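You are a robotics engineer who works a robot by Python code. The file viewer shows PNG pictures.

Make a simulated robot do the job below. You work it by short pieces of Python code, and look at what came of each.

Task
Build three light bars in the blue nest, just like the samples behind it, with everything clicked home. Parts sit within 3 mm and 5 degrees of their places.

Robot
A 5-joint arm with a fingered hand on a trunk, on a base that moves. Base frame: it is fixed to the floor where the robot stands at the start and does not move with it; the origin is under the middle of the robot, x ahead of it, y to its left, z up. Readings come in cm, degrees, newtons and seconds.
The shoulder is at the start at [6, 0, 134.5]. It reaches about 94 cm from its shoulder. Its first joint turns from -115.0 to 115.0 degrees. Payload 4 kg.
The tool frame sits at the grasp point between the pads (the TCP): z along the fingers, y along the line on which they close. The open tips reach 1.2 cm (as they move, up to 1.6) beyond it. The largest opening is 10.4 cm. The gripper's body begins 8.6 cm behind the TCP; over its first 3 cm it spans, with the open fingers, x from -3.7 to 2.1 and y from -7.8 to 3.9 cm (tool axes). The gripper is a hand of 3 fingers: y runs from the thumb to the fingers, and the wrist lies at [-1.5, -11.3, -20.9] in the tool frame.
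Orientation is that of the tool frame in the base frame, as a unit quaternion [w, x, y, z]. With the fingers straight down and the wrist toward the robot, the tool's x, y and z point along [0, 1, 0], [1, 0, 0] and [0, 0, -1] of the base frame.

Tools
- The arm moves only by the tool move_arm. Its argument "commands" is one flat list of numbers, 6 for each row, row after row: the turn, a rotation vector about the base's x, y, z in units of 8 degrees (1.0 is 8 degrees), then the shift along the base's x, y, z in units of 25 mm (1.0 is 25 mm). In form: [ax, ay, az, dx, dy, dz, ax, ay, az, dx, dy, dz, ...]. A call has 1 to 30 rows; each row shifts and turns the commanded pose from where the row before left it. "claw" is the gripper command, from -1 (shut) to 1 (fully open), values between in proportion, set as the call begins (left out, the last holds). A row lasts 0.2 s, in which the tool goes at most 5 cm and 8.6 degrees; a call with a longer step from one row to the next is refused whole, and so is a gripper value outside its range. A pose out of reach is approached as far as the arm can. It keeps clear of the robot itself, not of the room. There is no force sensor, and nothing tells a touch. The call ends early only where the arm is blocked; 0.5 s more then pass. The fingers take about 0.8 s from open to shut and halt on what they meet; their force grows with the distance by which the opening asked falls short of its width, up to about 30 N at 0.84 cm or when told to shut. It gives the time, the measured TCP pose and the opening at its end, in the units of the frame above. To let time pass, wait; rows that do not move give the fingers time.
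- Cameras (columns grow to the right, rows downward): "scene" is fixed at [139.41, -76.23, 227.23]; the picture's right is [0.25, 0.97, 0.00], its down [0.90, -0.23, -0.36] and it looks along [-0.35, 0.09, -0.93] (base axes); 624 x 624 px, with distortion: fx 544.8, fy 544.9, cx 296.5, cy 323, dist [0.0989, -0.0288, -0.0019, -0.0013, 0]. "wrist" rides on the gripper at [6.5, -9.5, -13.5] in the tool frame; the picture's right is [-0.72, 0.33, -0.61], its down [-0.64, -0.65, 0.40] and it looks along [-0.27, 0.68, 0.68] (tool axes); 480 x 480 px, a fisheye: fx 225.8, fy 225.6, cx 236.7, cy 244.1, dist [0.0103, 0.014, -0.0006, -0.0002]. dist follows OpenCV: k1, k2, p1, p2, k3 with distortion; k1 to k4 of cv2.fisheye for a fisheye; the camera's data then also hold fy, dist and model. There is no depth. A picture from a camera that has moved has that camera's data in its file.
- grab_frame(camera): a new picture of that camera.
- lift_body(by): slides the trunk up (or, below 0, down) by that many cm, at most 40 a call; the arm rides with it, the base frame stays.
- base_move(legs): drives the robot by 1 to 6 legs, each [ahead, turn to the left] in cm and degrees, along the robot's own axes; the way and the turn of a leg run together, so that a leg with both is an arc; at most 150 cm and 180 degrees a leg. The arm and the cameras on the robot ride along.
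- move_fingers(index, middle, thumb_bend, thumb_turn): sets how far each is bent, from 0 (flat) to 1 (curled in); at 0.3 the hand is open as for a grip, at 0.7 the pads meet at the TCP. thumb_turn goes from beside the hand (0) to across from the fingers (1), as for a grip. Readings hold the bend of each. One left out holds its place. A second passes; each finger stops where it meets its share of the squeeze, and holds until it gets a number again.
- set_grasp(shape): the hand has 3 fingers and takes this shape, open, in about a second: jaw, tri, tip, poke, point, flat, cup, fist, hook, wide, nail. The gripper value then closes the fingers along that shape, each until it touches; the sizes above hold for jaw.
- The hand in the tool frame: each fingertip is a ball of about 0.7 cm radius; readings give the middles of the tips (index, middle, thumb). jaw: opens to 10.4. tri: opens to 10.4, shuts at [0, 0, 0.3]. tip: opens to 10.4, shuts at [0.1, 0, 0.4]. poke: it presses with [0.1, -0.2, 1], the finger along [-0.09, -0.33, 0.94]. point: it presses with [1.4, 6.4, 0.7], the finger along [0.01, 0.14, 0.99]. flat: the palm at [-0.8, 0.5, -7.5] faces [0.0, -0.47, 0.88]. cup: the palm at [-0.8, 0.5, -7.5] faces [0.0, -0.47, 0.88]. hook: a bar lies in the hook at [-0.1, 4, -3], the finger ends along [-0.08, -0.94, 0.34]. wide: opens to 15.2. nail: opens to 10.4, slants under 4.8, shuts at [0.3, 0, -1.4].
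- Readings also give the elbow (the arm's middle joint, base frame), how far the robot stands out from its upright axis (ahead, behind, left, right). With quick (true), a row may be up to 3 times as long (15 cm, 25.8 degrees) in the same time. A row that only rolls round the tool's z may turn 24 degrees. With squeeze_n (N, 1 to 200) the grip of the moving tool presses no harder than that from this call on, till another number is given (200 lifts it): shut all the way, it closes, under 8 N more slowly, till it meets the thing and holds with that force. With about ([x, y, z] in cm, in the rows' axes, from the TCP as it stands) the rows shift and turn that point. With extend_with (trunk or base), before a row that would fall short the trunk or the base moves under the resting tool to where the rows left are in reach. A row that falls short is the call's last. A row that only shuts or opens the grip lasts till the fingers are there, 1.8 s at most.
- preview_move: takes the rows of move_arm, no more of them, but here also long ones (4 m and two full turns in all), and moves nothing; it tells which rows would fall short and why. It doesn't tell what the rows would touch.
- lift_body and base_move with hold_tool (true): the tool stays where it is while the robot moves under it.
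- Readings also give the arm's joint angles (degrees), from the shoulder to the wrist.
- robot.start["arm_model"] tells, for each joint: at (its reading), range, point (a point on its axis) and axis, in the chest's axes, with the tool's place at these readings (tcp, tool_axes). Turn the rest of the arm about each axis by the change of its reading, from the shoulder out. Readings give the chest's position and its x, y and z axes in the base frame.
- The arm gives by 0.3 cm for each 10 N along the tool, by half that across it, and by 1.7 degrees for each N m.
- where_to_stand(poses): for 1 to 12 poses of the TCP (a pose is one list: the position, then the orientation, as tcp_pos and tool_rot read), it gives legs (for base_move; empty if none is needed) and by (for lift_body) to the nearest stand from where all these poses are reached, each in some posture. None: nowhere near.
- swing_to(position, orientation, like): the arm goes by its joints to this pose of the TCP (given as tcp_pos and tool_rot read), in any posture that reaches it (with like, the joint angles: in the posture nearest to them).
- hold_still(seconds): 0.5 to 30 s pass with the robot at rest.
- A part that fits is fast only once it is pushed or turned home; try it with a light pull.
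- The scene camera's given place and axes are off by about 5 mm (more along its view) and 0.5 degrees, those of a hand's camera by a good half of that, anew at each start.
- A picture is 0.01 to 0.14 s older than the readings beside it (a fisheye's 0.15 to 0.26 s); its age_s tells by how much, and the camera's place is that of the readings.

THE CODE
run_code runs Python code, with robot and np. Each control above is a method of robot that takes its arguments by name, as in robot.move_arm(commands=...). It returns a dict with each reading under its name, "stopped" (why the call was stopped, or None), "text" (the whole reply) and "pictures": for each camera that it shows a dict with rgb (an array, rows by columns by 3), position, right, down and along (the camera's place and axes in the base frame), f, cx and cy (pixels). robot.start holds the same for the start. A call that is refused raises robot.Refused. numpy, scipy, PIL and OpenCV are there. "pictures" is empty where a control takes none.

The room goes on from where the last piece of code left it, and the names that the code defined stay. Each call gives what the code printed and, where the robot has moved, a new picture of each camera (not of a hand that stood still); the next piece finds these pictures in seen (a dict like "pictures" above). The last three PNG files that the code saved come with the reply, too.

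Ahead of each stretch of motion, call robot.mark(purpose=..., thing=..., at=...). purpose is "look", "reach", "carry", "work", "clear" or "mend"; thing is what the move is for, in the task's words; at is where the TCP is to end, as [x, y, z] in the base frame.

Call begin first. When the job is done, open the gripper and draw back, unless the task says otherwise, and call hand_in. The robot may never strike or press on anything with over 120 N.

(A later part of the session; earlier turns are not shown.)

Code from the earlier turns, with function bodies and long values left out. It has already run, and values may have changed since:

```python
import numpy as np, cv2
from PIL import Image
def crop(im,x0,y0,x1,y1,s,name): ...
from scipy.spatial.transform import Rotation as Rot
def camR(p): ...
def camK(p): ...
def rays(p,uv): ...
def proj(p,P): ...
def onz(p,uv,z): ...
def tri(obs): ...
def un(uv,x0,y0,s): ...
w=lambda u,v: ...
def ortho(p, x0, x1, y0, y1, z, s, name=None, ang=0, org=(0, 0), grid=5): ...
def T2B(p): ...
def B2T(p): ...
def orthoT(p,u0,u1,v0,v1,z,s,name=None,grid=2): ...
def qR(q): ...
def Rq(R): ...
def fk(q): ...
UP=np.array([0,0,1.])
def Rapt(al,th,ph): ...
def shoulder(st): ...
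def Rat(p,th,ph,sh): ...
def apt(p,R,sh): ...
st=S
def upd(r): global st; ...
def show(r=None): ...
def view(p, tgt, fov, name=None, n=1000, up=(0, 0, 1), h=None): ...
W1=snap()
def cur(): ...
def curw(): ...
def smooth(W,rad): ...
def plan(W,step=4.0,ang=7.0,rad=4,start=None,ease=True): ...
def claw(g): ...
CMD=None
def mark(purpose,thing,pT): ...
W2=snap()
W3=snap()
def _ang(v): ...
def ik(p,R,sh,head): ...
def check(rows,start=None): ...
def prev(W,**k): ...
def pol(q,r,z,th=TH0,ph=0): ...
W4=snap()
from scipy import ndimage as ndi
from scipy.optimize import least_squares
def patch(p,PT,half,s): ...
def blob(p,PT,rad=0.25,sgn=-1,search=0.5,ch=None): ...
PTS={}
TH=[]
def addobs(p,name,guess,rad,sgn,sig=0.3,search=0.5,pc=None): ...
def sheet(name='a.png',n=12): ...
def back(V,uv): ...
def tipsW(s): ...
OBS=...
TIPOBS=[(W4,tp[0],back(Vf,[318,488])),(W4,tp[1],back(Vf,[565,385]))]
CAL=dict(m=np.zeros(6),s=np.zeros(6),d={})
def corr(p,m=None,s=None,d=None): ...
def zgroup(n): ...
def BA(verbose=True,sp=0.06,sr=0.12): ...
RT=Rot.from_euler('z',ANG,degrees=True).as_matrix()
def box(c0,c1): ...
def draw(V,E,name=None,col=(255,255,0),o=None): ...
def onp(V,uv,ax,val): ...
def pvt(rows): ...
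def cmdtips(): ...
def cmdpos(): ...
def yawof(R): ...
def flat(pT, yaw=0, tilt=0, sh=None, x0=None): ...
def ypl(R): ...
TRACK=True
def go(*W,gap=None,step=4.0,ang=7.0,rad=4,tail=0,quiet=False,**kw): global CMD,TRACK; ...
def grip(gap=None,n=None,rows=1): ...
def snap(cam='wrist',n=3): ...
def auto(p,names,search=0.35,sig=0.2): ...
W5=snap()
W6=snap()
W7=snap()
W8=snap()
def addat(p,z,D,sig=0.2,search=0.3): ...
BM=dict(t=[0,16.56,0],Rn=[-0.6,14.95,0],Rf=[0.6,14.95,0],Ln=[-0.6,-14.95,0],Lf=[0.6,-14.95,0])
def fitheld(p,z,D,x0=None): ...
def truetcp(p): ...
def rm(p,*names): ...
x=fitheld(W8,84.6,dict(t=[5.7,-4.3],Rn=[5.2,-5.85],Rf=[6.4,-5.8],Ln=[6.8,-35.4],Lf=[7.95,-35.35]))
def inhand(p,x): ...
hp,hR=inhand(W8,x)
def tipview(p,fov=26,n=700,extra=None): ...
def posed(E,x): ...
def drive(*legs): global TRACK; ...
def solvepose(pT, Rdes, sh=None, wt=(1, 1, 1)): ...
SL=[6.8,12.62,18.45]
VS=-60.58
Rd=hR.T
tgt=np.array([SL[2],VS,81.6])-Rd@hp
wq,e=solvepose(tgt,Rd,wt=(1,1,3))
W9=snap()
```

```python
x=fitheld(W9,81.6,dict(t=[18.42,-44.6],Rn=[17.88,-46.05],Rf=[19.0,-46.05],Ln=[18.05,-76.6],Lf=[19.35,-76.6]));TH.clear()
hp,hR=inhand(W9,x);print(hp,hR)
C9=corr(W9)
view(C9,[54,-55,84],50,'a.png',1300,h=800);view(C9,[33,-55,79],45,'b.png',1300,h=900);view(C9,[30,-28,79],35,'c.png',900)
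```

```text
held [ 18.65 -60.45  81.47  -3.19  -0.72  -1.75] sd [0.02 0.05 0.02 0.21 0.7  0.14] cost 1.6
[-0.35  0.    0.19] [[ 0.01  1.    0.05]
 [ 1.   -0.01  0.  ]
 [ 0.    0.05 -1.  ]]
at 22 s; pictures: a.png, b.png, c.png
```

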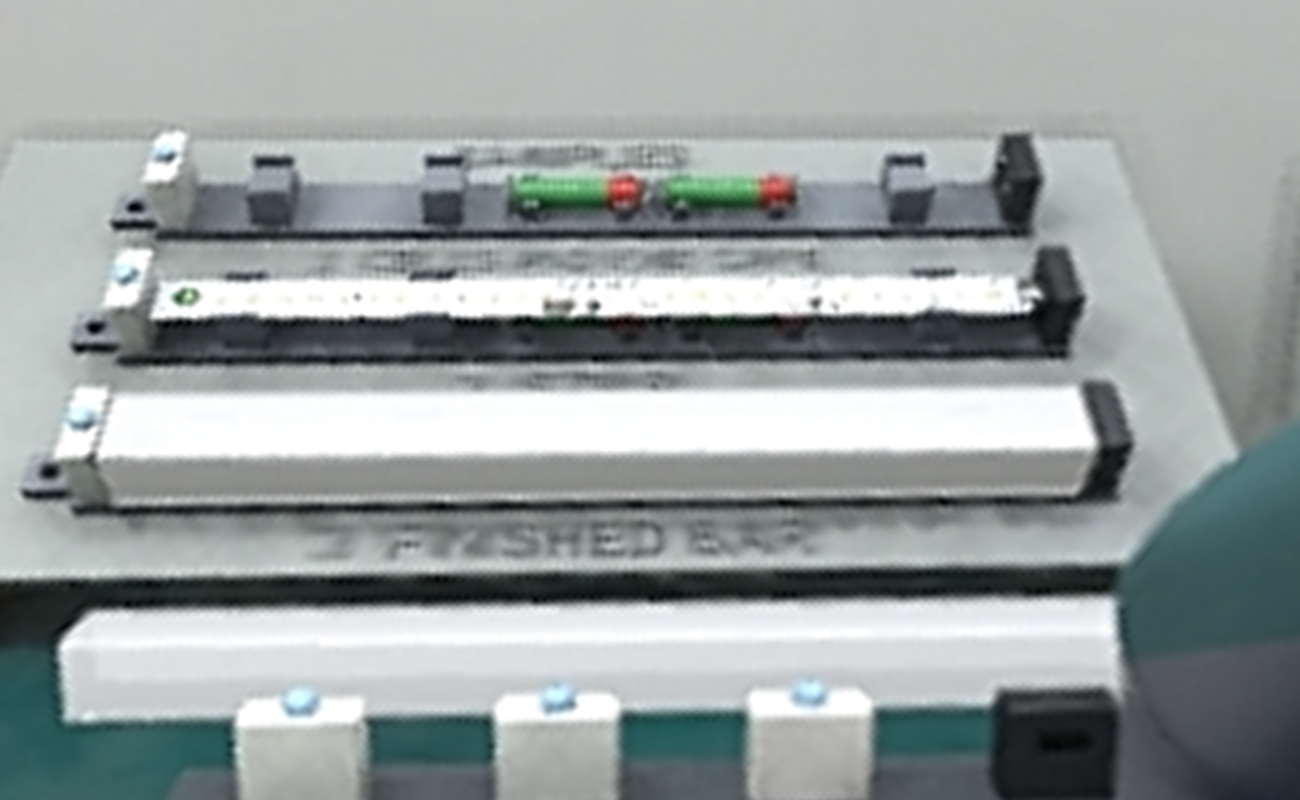

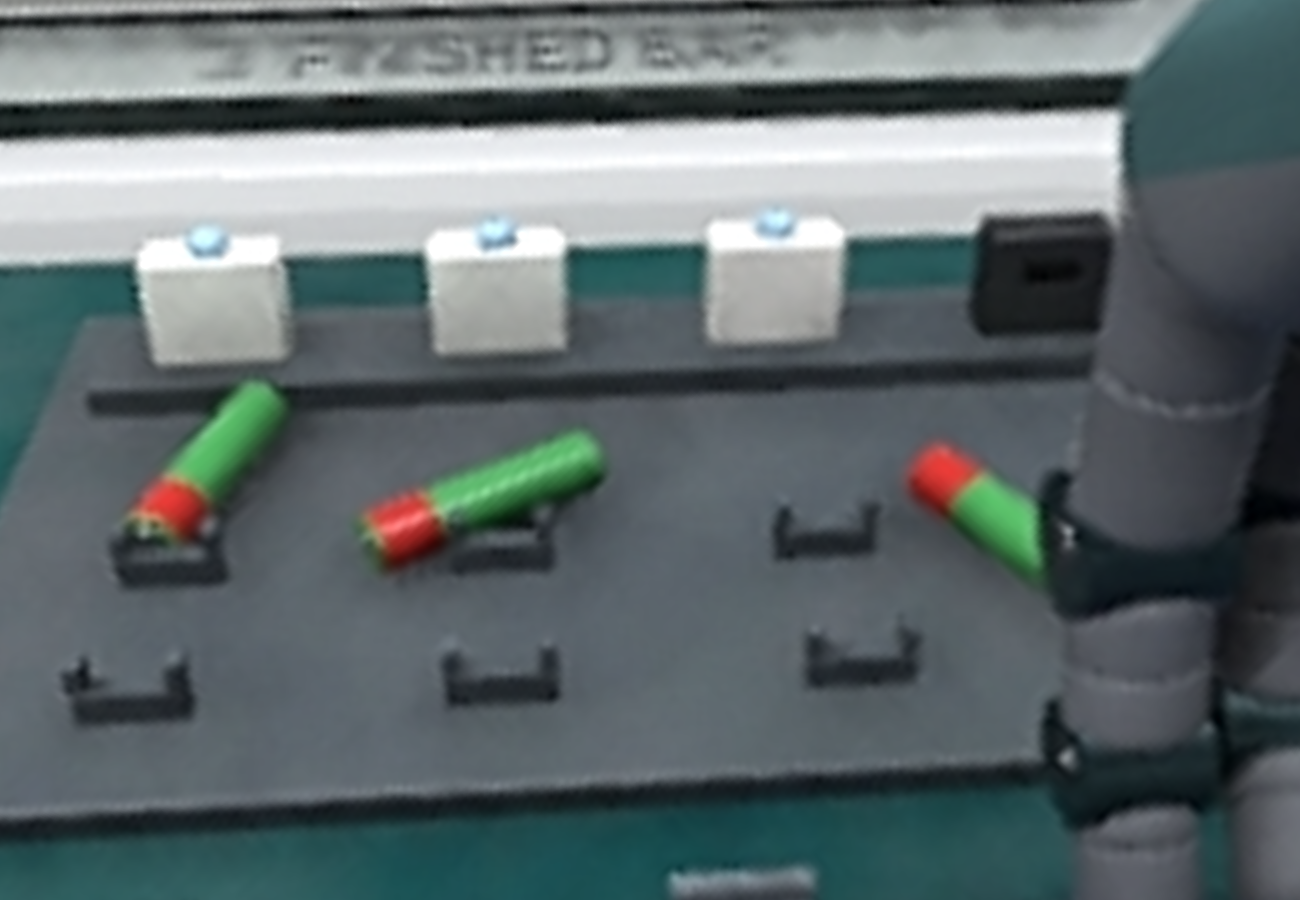

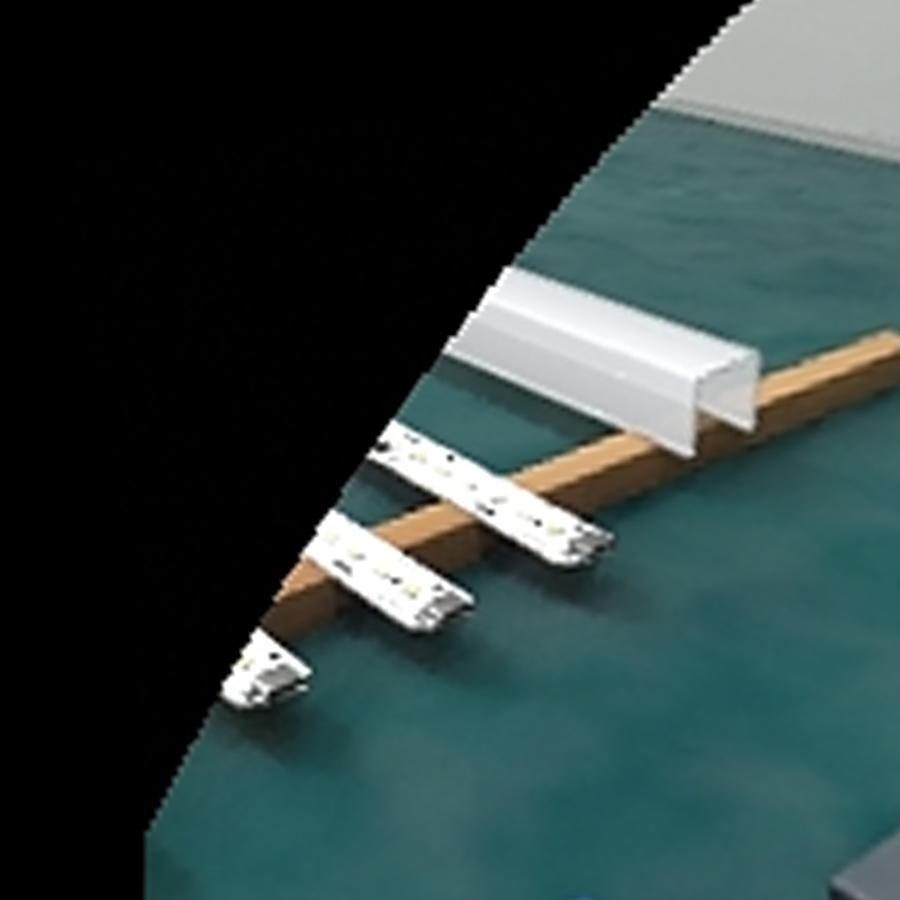

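```python
SL=[6.79,12.67,18.55];VS=-60.48
def aim(p,x,goal,yaw=0.0,tilt=None):
    # TCP aim that takes the held part (pose x in picture p) to goal with that yaw
    t,R=truetcp(p);pc=B2T(cmdpos());Rc=RT.T@CMD[1]
    y0=ypl(CMD[1]);wq=flat(pc+goal-x[:3],y0[0]+yaw-x[5],y0[1] if tilt is None else tilt)
    for i in range(2):
        Rn=RT.T@Rat(T2B(wq[:3]),wq[3],wq[4],shoulder(st))[0];D=Rn@Rc.T
        wq=flat(pc+(goal-D@(x[:3]-t))-t,y0[0]+yaw-x[5],y0[1] if tilt is None else tilt)
    return wq
wq=aim(W9,x,np.array([SL[2],VS,80.55]),0,0.3);print(np.array(wq))
go(wq,step=0.6)
def lookbase(zg,slot):
    p=snap();pc=corr(p)
    t,R=truetcp(p);M=np.array([BM[n] for n in BM])@(R@hR).T+t+R@hp
    uv=[];
    for n,g in zip(BM,M):
        a,Q,o=blob(pc,g,0.3 if n=='t' else 0.24,-1,0.55 if n=='t' else 0.5);uv.append(a);TH.append(o)
    uv=np.array(uv);M0=np.array(list(BM.values()))
    def res(x): return np.r_[((proj(pc,T2B(M0@Rot.from_rotvec(np.radians(x[3:])).as_matrix().T+x[:3]))-uv)/0.12).ravel(),x[4]/6]
    s=least_squares(res,np.r_[t+R@hp,0,0,0]);print('held',s.x,'cost',round(s.cost,2));sheet('b.png')
    return p,s.x
W10,x=lookbase(0,2);print(st['fingertips'])
orthoT(corr(W10),9,24,-80,-40,78.9,33,'a.png',grid=1);
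```

```text
[ 18.55 -60.09  80.78  37.32   2.26]
t 22.9 tcp [ 18.58 -60.1   80.8 ] yaw,tilt,lean [-0.66  0.3  -1.2 ] gap 1.81 rows 3 err [ 0.04 -0.01  0.02] rot [ 0.17 -0.01 -0.25]
held [ 18.27 -60.81  80.96  -2.72   1.53  -0.92] cost 133.31
[[0.59, 1.74, 0.57], [-1.07, 1.81, 0.38], [0.02, -1.81, 0.3]]
at 23 s; pictures: scene, wrist, b.png, a.png
```

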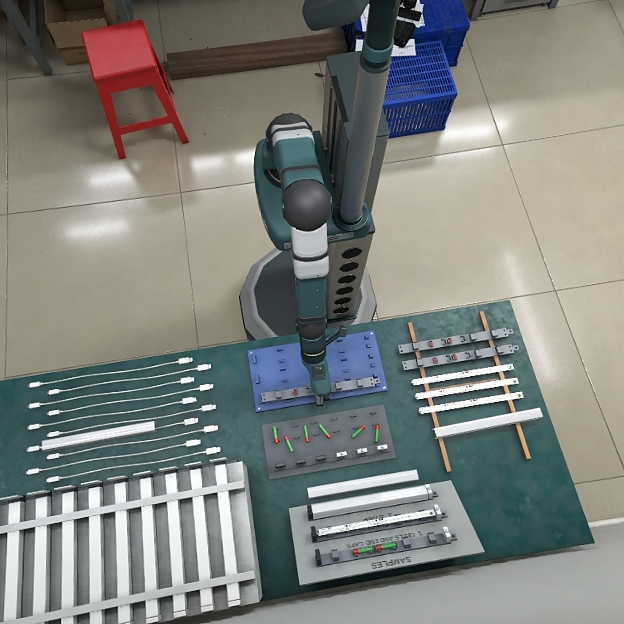

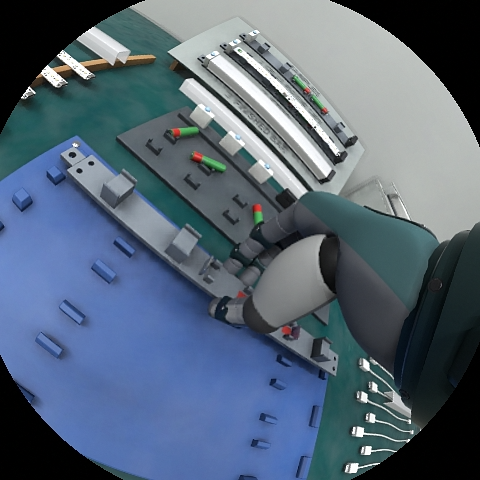

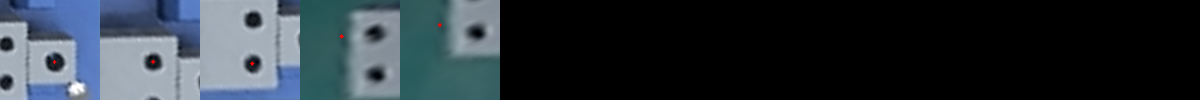

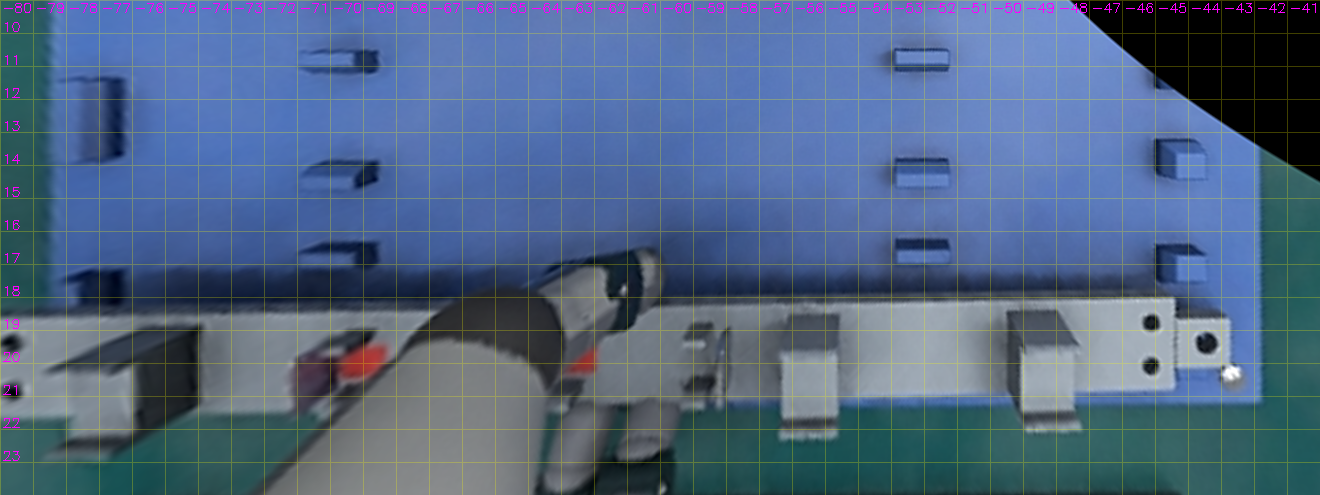

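```python
def orz(p,u0,u1,v0,v1,z,s,grid=0.5): return orthoT(p,u0,u1,v0,v1,z,s,grid=grid)
a=orz(C9,7.5,18.5,-54,-50,78.9,100);b=orz(C9,7.5,18.5,-72,-67,78.9,100);c=orz(C9,7.5,18.5,-46,-41,78.9,100)
Image.fromarray(np.hstack([a,b,c])).save('a.png');print(B2T(C9['position']))
a=view(C9,[12,-69,79],16,n=700)['rgb'];b=view(C9,[12.6,-76.5,79],14,n=700)['rgb'];Image.fromarray(np.hstack([a,b])).save('b.png')
```

```text
[  9.32 -53.19  94.69]
at 23 s; pictures: a.png, b.png
```

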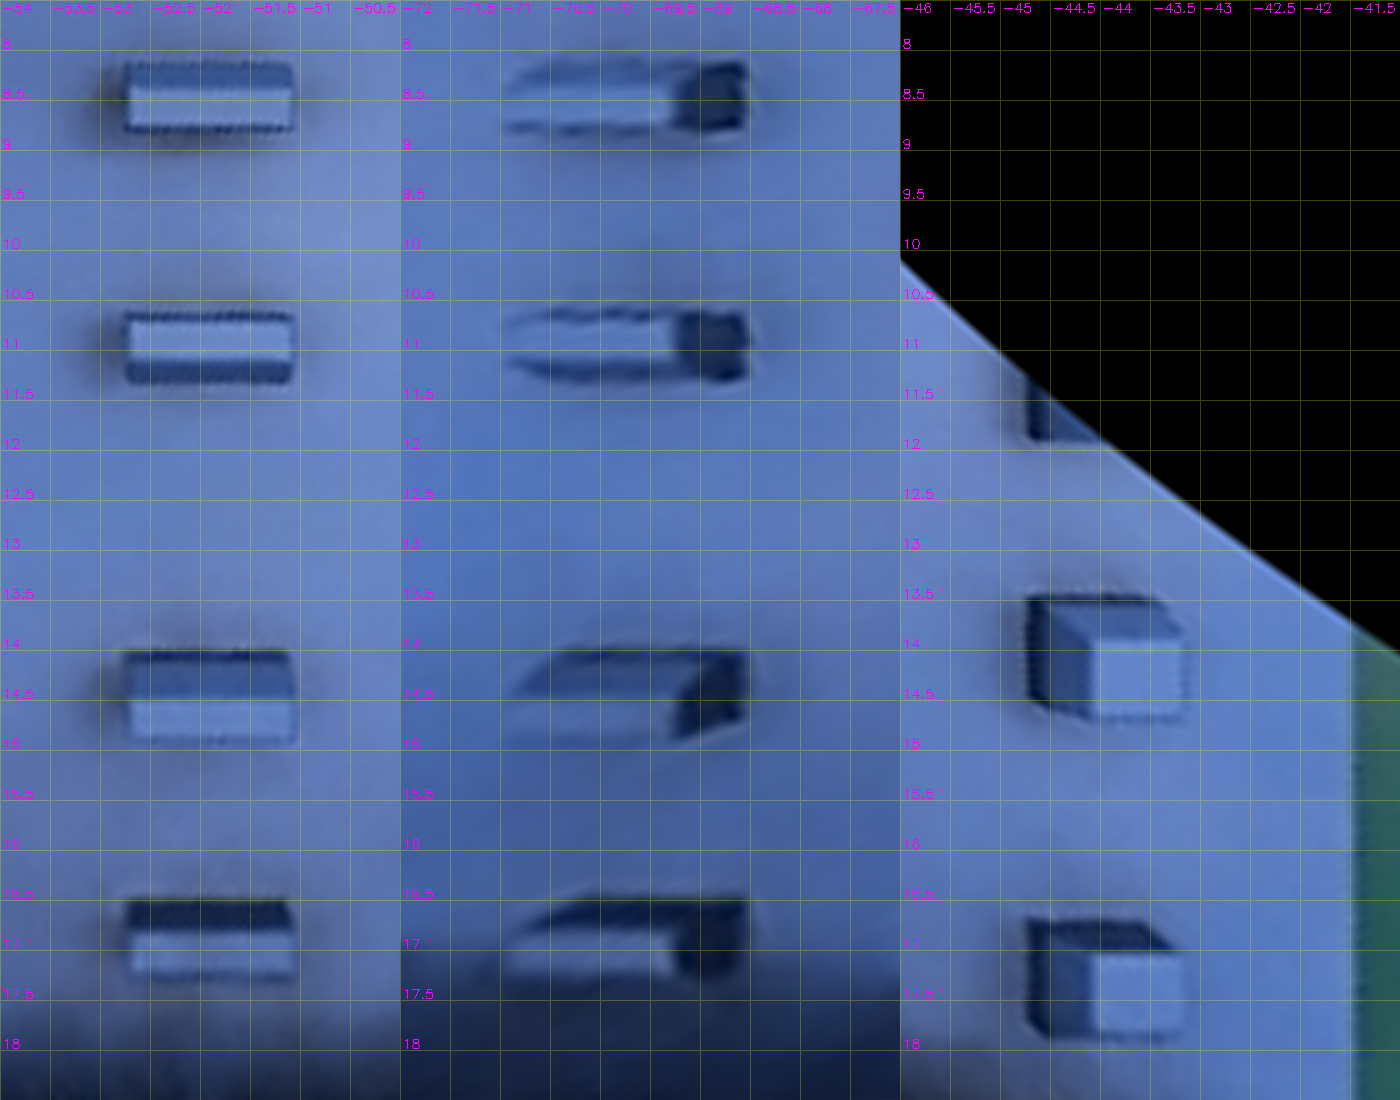

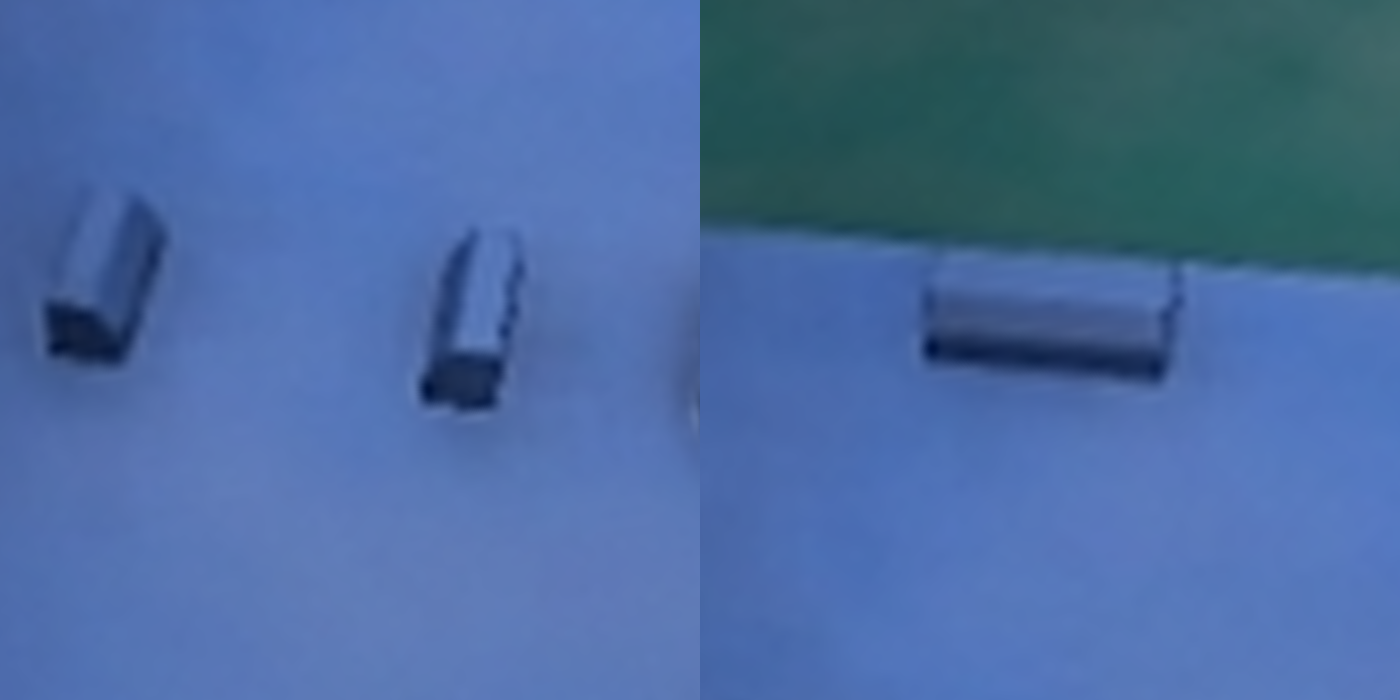

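```python
NP=dict(uc=12.62,vc=-60.02,yaw=0.0,z=78.95,hu=8.95,hv=18.35,pitch=5.82,vs=-0.48,gv=8.5,gl=0.8,gi=1.34,gw=0.66,gh=0.62,ch=0.3,sl=15.65,sw=1.25,sd=0.7,bi=0.78,bw=1.15,bd=1.15,th=0.9)
LUM=np.array([1,1,1.])/3;BLU=np.array([0,-1,1.])
def nestedges(N,c):
    # edges (A,B,toward the dark side,channel) that a camera at c (bench axes) sees
    E=[];z=N['z'];gh=N['gh']
    def blk(u0,u1,v0,v1,cham):
        ut0=u0+(N['ch'] if 'u0' in cham else 0);ut1=u1-(N['ch'] if 'u1' in cham else 0);vt0=v0+(N['ch'] if 'v0' in cham else 0);vt1=v1-(N['ch'] if 'v1' in cham else 0)
        for nm,ax,val,sg in(('u0',0,u0,-1),('u1',0,u1,1),('v0',1,v0,-1),('v1',1,v1,1)):
            lo,hi=((v0,v1),(u0,u1))[ax];tl,th_=((vt0,vt1),(ut0,ut1))[ax]
            mid=np.array([(u0+u1)/2,(v0+v1)/2,z]);mid[ax]=val;d=c-mid;ok=sg*d[ax]/np.linalg.norm(d)>(0.42 if nm in cham else 0.25)
            P=lambda t,zz:np.array([val,t,zz] if ax==0 else [t,val,zz])
            E.append((P(lo+.1,z),P(hi-.1,z),UP,LUM,ok))
            if nm not in cham: E.append((P(tl+.08,z+gh),P(th_-.08,z+gh),-UP,LUM,ok))
    for k in(-1,0,1):
        u=N['uc']+k*N['pitch'];v=N['vc']+N['vs']
        for s in(-1,1):
            blk(u-N['gi']-N['gw'],u-N['gi'],v+s*N['gv']-N['gl'],v+s*N['gv']+N['gl'],['u1']);blk(u+N['gi'],u+N['gi']+N['gw'],v+s*N['gv']-N['gl'],v+s*N['gv']+N['gl'],['u0'])
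        blk(u-N['sw'],u+N['sw'],v-N['sl']-N['sd'],v-N['sl'],['v1'])
        blk(u-N['bi']-N['bw'],u-N['bi'],v+N['sl'],v+N['sl']+N['bd'],['v0','u1']);blk(u+N['bi'],u+N['bi']+N['bw'],v+N['sl'],v+N['sl']+N['bd'],['v0','u0'])
    u0,u1,v0,v1=N['uc']-N['hu'],N['uc']+N['hu'],N['vc']-N['hv'],N['vc']+N['hv']
    for A,B,n in(([u0,v0+.4],[u0,v1-.4],[-1,0,0]),([u1,v0+.4],[u1,v1-.4],[1,0,0]),([u0+.4,v0],[u1-.4,v0],[0,-1,0]),([u0+.4,v1],[u1-.4,v1],[0,1,0])):
        A=np.r_[A,z];B=np.r_[B,z];n=np.array(n,float);s=(c-A)@n
        E.append((A,B,n,LUM,s>6));E.append((A,B,n,np.array([0,0,1.]),s<0))
    return E
def samples(E,ds=0.3,dl=0.8,keep=None):
    P=[];T=[];D=[];Ch=[];K=[]
    for i,e in enumerate(E):
        A,B=np.array(e[0],float),np.array(e[1],float)
        if keep is None:
            L=np.linalg.norm(B-A);n=(max(1,int(round(L/(ds if L<4 else dl)))) if(len(e)<5 or e[4]) else 0);K.append(n)
        else: n=keep[i]
        if n==0: continue
        t=(np.arange(n)+.5)/n;P.append(A+t[:,None]*(B-A));T+=[(B-A)/np.linalg.norm(B-A)]*n;D+=[e[2]]*n;Ch+=[e[3]]*n
    return np.vstack(P),np.array(T),np.array(D,float),np.array(Ch,float),K
_m=np.zeros((480,480),np.uint8);cv2.circle(_m,(237,244),256,1,-1)
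cv2.fillPoly(_m,[np.array([[480,215],[440,232],[400,212],[340,190],[305,188],[292,204],[262,220],[238,236],[220,262],[226,292],[206,302],[204,322],[240,336],[266,342],[290,326],[336,304],[350,335],[396,385],[408,426],[440,412],[480,380]])],0);_m[:3]=0;_m[-3:]=0;_m[:,:3]=0;_m[:,-3:]=0
WMASK=_m>0
def findedges(pc,P,T,D,Ch,rng=2.0,ming=6,mask=None):
    uv=proj(pc,T2B(P));t=proj(pc,T2B(P+0.05*T))-uv;t/=np.linalg.norm(t,axis=1)[:,None];n=np.c_[-t[:,1],t[:,0]]
    n*=np.sign(((proj(pc,T2B(P+0.05*D))-uv)*n).sum(1))[:,None]
    s=np.arange(-rng-1.5,rng+1.51,0.125);im=pc['rgb'].astype(np.float32);prof=0
    for k in(-0.8,0,0.8):
        q=(uv[:,None]+s[None,:,None]*n[:,None]+k*t[:,None]).astype(np.float32)
        prof=prof+(cv2.remap(im,q[...,0],q[...,1],cv2.INTER_CUBIC)*Ch[:,None]).sum(2)/3
    g=-ndi.gaussian_filter1d(prof,4,axis=1,order=1)*8
    loc=(g>=np.roll(g,1,1))&(g>np.roll(g,-1,1))&(abs(s)<=rng)
    sc=np.where(loc,g*np.exp(-(s/rng)**2*0.5),-1);i=sc.argmax(1);ar=np.arange(len(i));ok=(sc[ar,i]>0)&(g[ar,i]>ming)
    i=np.clip(i,1,len(s)-2);a,b,c=g[ar,i-1],g[ar,i],g[ar,i+1];off=s[i]+0.125*np.clip(0.5*(a-c)/np.minimum(a-2*b+c,-1e-6),-1,1)
    H,Wd=im.shape[:2];iu=np.clip(uv.round().astype(int),0,[Wd-1,H-1])
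    if pc['model']=='fisheye': ok&=(WMASK if mask is None else mask)[iu[:,1],iu[:,0]]
    else: ok&=(uv>2).all(1)&(uv<Wd-3).all(1)
    return uv+off[:,None]*n,n,ok
def hidden(c,P,boxes):
    h=np.zeros(len(P),bool)
    for lo,hi in boxes:
        d=P-c;t0=(np.array(lo)-c)/(d+1e-12);t1=(np.array(hi)-c)/(d+1e-12);a=np.minimum(t0,t1).max(1);b=np.maximum(t0,t1).min(1)
        h|=(a<b)&(a<1-0.06/np.linalg.norm(d,axis=1))&(b>0)
    return h
def nestobs(p,rng,boxes=()):
    pc=corr(p);c=B2T(pc['position']);P,T,D,Ch,K=samples(nestedges(NP,c));q,n,ok=findedges(pc,P,T,D,Ch,rng)
    ok&=~hidden(c,P,boxes);return dict(p=p,c=c,K=K,q=q,n=n,ok=ok,P=P)
def showfit(p,O,name,s=3,roi=None):
    o=cv2.resize(p['rgb'],None,fx=s,fy=s,interpolation=cv2.INTER_CUBIC);pc=corr(p)
    for ob in O:
        uv=proj(pc,T2B(ob['P']));e=((uv-ob['q'])*ob['n']).sum(1)
        for a,k,ee in zip(uv,ob['ok'],e):
            if k: cv2.circle(o,tuple(int(round(x)) for x in (a+.5)*s-.5),1,(255,255,0) if abs(ee)<0.5 else (255,0,0),-1)
    if roi: o=o[roi[1]*s:roi[3]*s,roi[0]*s:roi[2]*s]
    if name: Image.fromarray(o).save(name)
    return o
def locate(p,obsf,rngs=(4,2,1.2,1.0),sp=0.15,sr=0.12,pts=(),quiet=False):
    for rng in rngs:
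        O=obsf(rng)
        def res(d):
            pc=corr(p,d=d);r=[(((proj(pc,T2B(o['P']))-o['q'])*o['n']).sum(1))[o['ok']]/0.3 for o in O]
            r+=[(proj(pc,T2B(P))-uv)/0.12 for P,uv in pts]
            return np.concatenate(r+[d[:3]/sp,d[3:]/sr])
        s=least_squares(res,CAL['d'].get(p['id'],np.zeros(6)),loss='cauchy',f_scale=max(1.2,rng));CAL['d'][p['id']]=s.x
    if not quiet: print(p['id'],'d',s.x,'n',len(s.fun),'mad px %.2f'%(np.median(abs(s.fun))*0.3),'true tcp',truetcp(p)[0])
    return O
HB={'W9':[([17,-77,80],[20.1,-43,83.6])],'W10':[([17,-77,79.5],[20.1,-43,82.8])],'W8':[([4.5,-36.5,83.4],[8.9,-4,86])]}
for p in (W9,W10,W1,W2,W3,W4,W8):
    O=locate(p,lambda r:[nestobs(p,r,HB.get(p['id'],()))],rngs=(3,2,1.2) if p in(W9,W10) else (1.2,),sp=0.15) if p['id'] in('W9','W10') else None
    if p['id']=='W9': showfit(p,O,'a.png',3,(0,120,360,480))
    if p['id']=='W10': break
```

```text
W9 d [ 0.07  0.27 -0.22 -1.11  0.33 -0.41] n 90 mad px 0.19 true tcp [ 18.73 -59.83  81.44]
Traceback (most recent call last):
  File "code33", line 84, in <module>
    O=locate(p,lambda r:[nestobs(p,r,HB.get(p['id'],()))],rngs=(3,2,1.2) if p in(W9,W10) else (1.2,),sp=0.15) if p['id'] in('W9','W10') else None
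                                                                            ^^^^^^^^^^^^
ValueError: The truth value of an array with more than one element is ambiguous. Use a.any() or a.all()
at 23 s; pictures: a.png
```

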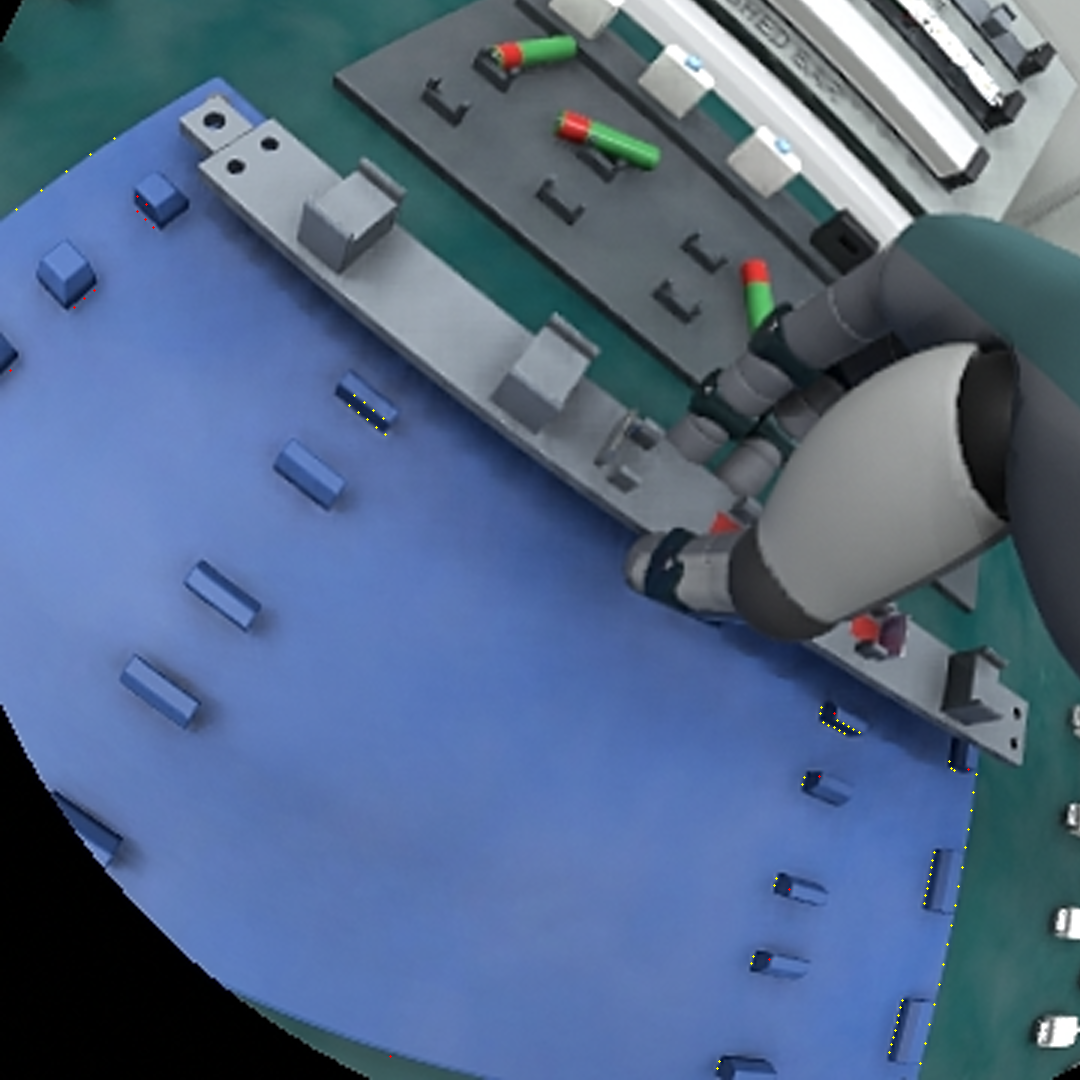

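```python
def rob(r,c): return np.sign(r)*c*np.sqrt(np.log1p((r/c)**2))
def nestedges(N,c):
    E=[];z=N['z'];gh=N['gh']
    def blk(u0,u1,v0,v1,cham):
        T_=dict(u0=u0+(N['ch'] if 'u0' in cham else 0),u1=u1-(N['ch'] if 'u1' in cham else 0),v0=v0+(N['ch'] if 'v0' in cham else 0),v1=v1-(N['ch'] if 'v1' in cham else 0))
        for nm,ax,val,sg in(('u0',0,u0,-1),('u1',0,u1,1),('v0',1,v0,-1),('v1',1,v1,1)):
            lo,hi=((v0,v1),(u0,u1))[ax];tl,th_=((T_['v0'],T_['v1']),(T_['u0'],T_['u1']))[ax]
            mid=np.array([(u0+u1)/2,(v0+v1)/2,z]);mid[ax]=val;d=c-mid;f=sg*d[ax]/np.linalg.norm(d);n=np.zeros(3);n[ax]=sg
            P=lambda a,t,zz:np.array([a,t,zz] if ax==0 else [t,a,zz])
            if nm in cham:
                E.append((P(val,lo+.1,z),P(val,hi-.1,z),UP-n,LUM,f>0.0))
                E.append((P(T_[nm],tl+.1,z+gh),P(T_[nm],th_-.1,z+gh),n-UP,LUM,f>-0.2 and np.linalg.norm(d)<24))
            else:
                E.append((P(val,lo+.1,z),P(val,hi-.1,z),UP,LUM,f>0.25));E.append((P(val,tl+.08,z+gh),P(val,th_-.08,z+gh),-UP,LUM,f>0.25))
    for k in(-1,0,1):
        u=N['uc']+k*N['pitch'];v=N['vc']+N['vs']
        for s in(-1,1):
            blk(u-N['gi']-N['gw'],u-N['gi'],v+s*N['gv']-N['gl'],v+s*N['gv']+N['gl'],['u1']);blk(u+N['gi'],u+N['gi']+N['gw'],v+s*N['gv']-N['gl'],v+s*N['gv']+N['gl'],['u0'])
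        blk(u-N['sw'],u+N['sw'],v-N['sl']-N['sd'],v-N['sl'],['v1'])
        blk(u-N['bi']-N['bw'],u-N['bi'],v+N['sl'],v+N['sl']+N['bd'],['v0','u1']);blk(u+N['bi'],u+N['bi']+N['bw'],v+N['sl'],v+N['sl']+N['bd'],['v0','u0'])
    u0,u1,v0,v1=N['uc']-N['hu'],N['uc']+N['hu'],N['vc']-N['hv'],N['vc']+N['hv']
    for A,B,n in(([u0,v0+.4],[u0,v1-.4],[-1,0,0]),([u1,v0+.4],[u1,v1-.4],[1,0,0]),([u0+.4,v0],[u1-.4,v0],[0,-1,0]),([u0+.4,v1],[u1-.4,v1],[0,1,0])):
        A=np.r_[A,z];B=np.r_[B,z];n=np.array(n,float);s=(c-A)@n
        E.append((A,B,n,LUM,s>6));E.append((A,B,n,np.array([0,0,1.]),s<0))
    y=np.radians(N['yaw']);Rz=np.array([[np.cos(y),-np.sin(y),0],[np.sin(y),np.cos(y),0],[0,0,1]]);o=np.array([N['uc'],N['vc'],0])
    return [(Rz@(e[0]-o)+o,Rz@(e[1]-o)+o)+e[2:] for e in E]
def locate(p,obsf,rngs=(4,2,1.2,1.0),sp=0.15,sr=0.12,pts=(),quiet=False):
    for rng in rngs:
        O=obsf(rng)
        def res(d):
            pc=corr(p,d=d);r=[rob((((proj(pc,T2B(o['P']))-o['q'])*o['n']).sum(1))[o['ok']],0.4*rng)/0.4 for o in O]
            r+=[(proj(pc,T2B(P))-uv)/0.15 for P,uv in pts]
            return np.concatenate(r+[d[:3]/sp,d[3:]/sr])
        s=least_squares(res,CAL['d'].get(p['id'],np.zeros(6)));CAL['d'][p['id']]=s.x
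    if not quiet: print(p['id'],'d',s.x,'n',len(s.fun),'mad px %.2f'%(np.median(abs(s.fun))*0.4),'true tcp',truetcp(p)[0])
    return O
CAL['d'].pop('W9',None)
for p in (W9,W10): locate(p,lambda r:[nestobs(p,r,HB.get(p['id'],()))],rngs=(3,2,1.5))
auto(W10,['sRf'],0.4);TH.clear();rm(W10,'sRf')
NPS=dict(uc=.5,vc=.5,yaw=.3,z=.3,hu=.2,hv=.2,pitch=.1,vs=.2,gv=.1,gl=.1,gi=.05,gw=.1,gh=.1,ch=.1,sl=.15,sw=.1,bi=.1,bw=.1,bd=.1)
def BA2(NPICS,rng=1.2,sp=0.15,sr=0.1,verbose=False):
    names=sorted({o[1] for o in OBS});pics=list(NPICS)
    for o in OBS:
        if not any(o[0] is q for q in pics): pics.append(o[0])
    wp=[p for p in pics if p['model']=='fisheye'];keys=list(NPS);N0=np.array([NP[k] for k in keys]);nk=len(keys)
    EO=[nestobs(p,rng,HB.get(p['id'],())) for p in NPICS]
    # the edge points are linear in the sizes: tabulate them
    for o in EO:
        o['J']=np.stack([(samples(nestedges({**NP,k:NP[k]+0.01},o['c']),keep=o['K'])[0]-o['P'])/0.01 for k in keys],-1)[o['ok']]
    x0=np.r_[CAL['m'],CAL['s'],np.zeros(nk),np.concatenate([CAL['d'].get(p['id'],np.zeros(6)) for p in wp]),np.concatenate([PTS[n] for n in names])]
    by=[(p,[names.index(o[1]) for o in OBS if o[0] is p],np.array([o[2] for o in OBS if o[0] is p]),np.array([o[3] for o in OBS if o[0] is p])) for p in pics]
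    def unp(x): return x[:6],x[6:12],x[12:12+nk],{p['id']:x[12+nk+6*i:18+nk+6*i] for i,p in enumerate(wp)},x[12+nk+6*len(wp):].reshape(-1,3)
    def res(x,sep=False):
        m,s,dn,d,P=unp(x);r=[];rr={};PC={p['id']:corr(p,m,s,d.get(p['id'])) for p in pics}
        for p,ix,uv,sg in by:
            if ix: e=proj(PC[p['id']],T2B(P[ix]))-uv;r.append(rob((e/sg[:,None]).ravel(),3));rr[p['id']]=e
        for o in EO:
            k=o['ok'];e=((proj(PC[o['p']['id']],T2B(o['P'][k]+o['J']@dn))-o['q'][k])*o['n'][k]).sum(1);r.append(rob(e,0.5)/0.45);rr[o['p']['id']+'e']=e
        if sep: return rr
        for p,t,uv in TIPOBS: r.append((proj(corr(p,m,s,np.zeros(6)),t)-uv)/0.8)
        r+=[m[:3]/0.25,m[3:]/0.3,s[:3]/[0.5,0.5,0.9],s[3:]/0.5,dn/np.array(list(NPS.values()))]
        for k,v in d.items(): r+=[v[:3]/[0.09,0.09,sp],v[3:]/sr]
        G={}
        for n,q in zip(names,P):
            g=zgroup(n)
            if g: G.setdefault(g,[]).append(q[2])
        for g,z in G.items(): r.append((np.array(z)-np.mean(z))/0.01)
        return np.concatenate(r)
    sol=least_squares(res,x0,x_scale='jac',max_nfev=15);m,s,dn,d,P=unp(sol.x);CAL.update(m=m,s=s);CAL['d'].update(d)
    for n,q in zip(names,P): PTS[n]=q
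    for k,a in zip(keys,N0+dn): NP[k]=float(a)
    sd=np.sqrt(np.diag(np.linalg.pinv(sol.jac.T@sol.jac)));sm,ss,sn,_,sP=unp(sd)
    if verbose:
        print('cost',sol.cost,'n',len(sol.fun)-len(x0));print('m',m,sm);print('s',s,ss);print({k:(round(NP[k],2),round(float(e),2)) for k,e in zip(keys,sn)})
        for k,e in res(sol.x,True).items(): print(k,len(e),'mad %.2f max %.2f'%(np.median(abs(e)),abs(e).max()),d.get(k.rstrip('e')))
        for n in names: print(n,PTS[n],end=';')
    return EO
NPICS=[W1,W2,W3,W4,W8,W9,W10]
BA2(NPICS,1.5);EO=BA2(NPICS,1.2,verbose=True)
showfit(W9,[EO[-2]],'a.png',3,(0,120,360,480));showfit(W1,[EO[0]],'b.png',5,(0,200,200,330));
```

```text
W9 d [ 0.   -0.05 -0.07 -0.06  0.08  0.01] n 141 mad px 0.16 true tcp [ 18.66 -60.14  81.59]
W10 d [ 0.13  0.12  0.1   0.09  0.08 -0.22] n 131 mad px 0.18 true tcp [ 18.71 -59.98  80.9 ]
cost 91.72941321532502 n 1429
m [-0.07  0.14  0.28  0.15  0.08 -0.1 ] [0.04 0.05 0.09 0.06 0.06 0.06]
s [ 0.13 -0.1   0.48 -0.11 -0.03  0.57] [0.43 0.43 0.35 0.16 0.16 0.09]
{'uc': (12.65, 0.08), 'vc': (-60.04, 0.1), 'yaw': (0.01, 0.08), 'z': (78.89, 0.09), 'hu': (9.0, 0.02), 'hv': (18.52, 0.04), 'pitch': (5.81, 0.01), 'vs': (-0.5, 0.01), 'gv': (8.66, 0.02), 'gl': (0.58, 0.02), 'gi': (1.36, 0.01), 'gw': (0.59, 0.01), 'gh': (0.69, 0.01), 'ch': (0.25, 0.01), 'sl': (15.76, 0.03), 'sw': (1.15, 0.02), 'bi': (0.81, 0.01), 'bw': (0.94, 0.02), 'bd': (1.0, 0.03)}
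W1 4 mad 0.06 max 0.39 [-0.06  0.01 -0.05 -0.05  0.06 -0.02]
W2 4 mad 0.14 max 0.23 [-0.   -0.07 -0.03 -0.04  0.08 -0.  ]
W3 3 mad 0.10 max 0.39 [ 0.02 -0.02 -0.08 -0.06  0.06 -0.03]
W4 16 mad 0.04 max 0.37 [ 0.05 -0.07 -0.02 -0.07 -0.    0.1 ]
W8 5 mad 0.04 max 0.08 [-0.04  0.01 -0.26  0.03 -0.03  0.04]
SC 21 mad 0.05 max 0.45 None
W0 3 mad 0.31 max 0.57 [-0.   -0.01  0.04 -0.01 -0.01 -0.04]
W5 14 mad 0.04 max 0.21 [-0.06 -0.07  0.28  0.05 -0.05 -0.05]
W6 14 mad 0.04 max 0.16 [ 0.04  0.12 -0.06  0.01  0.1  -0.07]
W7 9 mad 0.06 max 0.36 [-0.06  0.05 -0.03  0.07 -0.06  0.02]
W1e 243 mad 0.09 max 0.88 [-0.06  0.01 -0.05 -0.05  0.06 -0.02]
W2e 243 mad 0.09 max 1.11 [-0.   -0.07 -0.03 -0.04  0.08 -0.  ]
W3e 241 mad 0.10 max 0.95 [ 0.02 -0.02 -0.08 -0.06  0.06 -0.03]
W4e 192 mad 0.07 max 0.35 [ 0.05 -0.07 -0.02 -0.07 -0.    0.1 ]
W8e 145 mad 0.07 max 0.34 [-0.04  0.01 -0.26  0.03 -0.03  0.04]
W9e 115 mad 0.09 max 0.35 [-0.01 -0.04  0.02 -0.03  0.01  0.07]
W10e 102 mad 0.08 max 0.37 [ 0.12  0.1   0.2   0.21  0.01 -0.13]
b0Lf [  6.26 -35.45  79.57];b0Ln [  5.06 -35.45  79.57];b0Rf [ 6.31 -5.58 79.57];b0Rn [ 5.1  -5.58 79.57];b0t [ 5.71 -3.98 79.58];b1Lf [ 11.28 -35.46  79.58];b1Ln [ 10.08 -35.45  79.58];b1Rf [11.33 -5.58 79.58];b1Rn [10.12 -5.58 79.57];b1t [10.73 -3.98 79.58];b2Lf [ 16.28 -35.49  79.57];b2Ln [ 15.06 -35.47  79.57];b2Rf [16.32 -5.57 79.58];b2Rn [15.13 -5.57 79.58];b2t [15.72 -3.96 79.58];cF [66.89 -0.52 77.76];cN [ 0.72 -0.48 77.76];sLf [ 20.71 -77.64  78.9 ];sLn [  4.5  -77.59  78.9 ];sRf [ 20.73 -42.59  78.9 ];sRn [  4.48 -42.54  78.9 ];
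at 23 s; pictures: a.png, b.png
```

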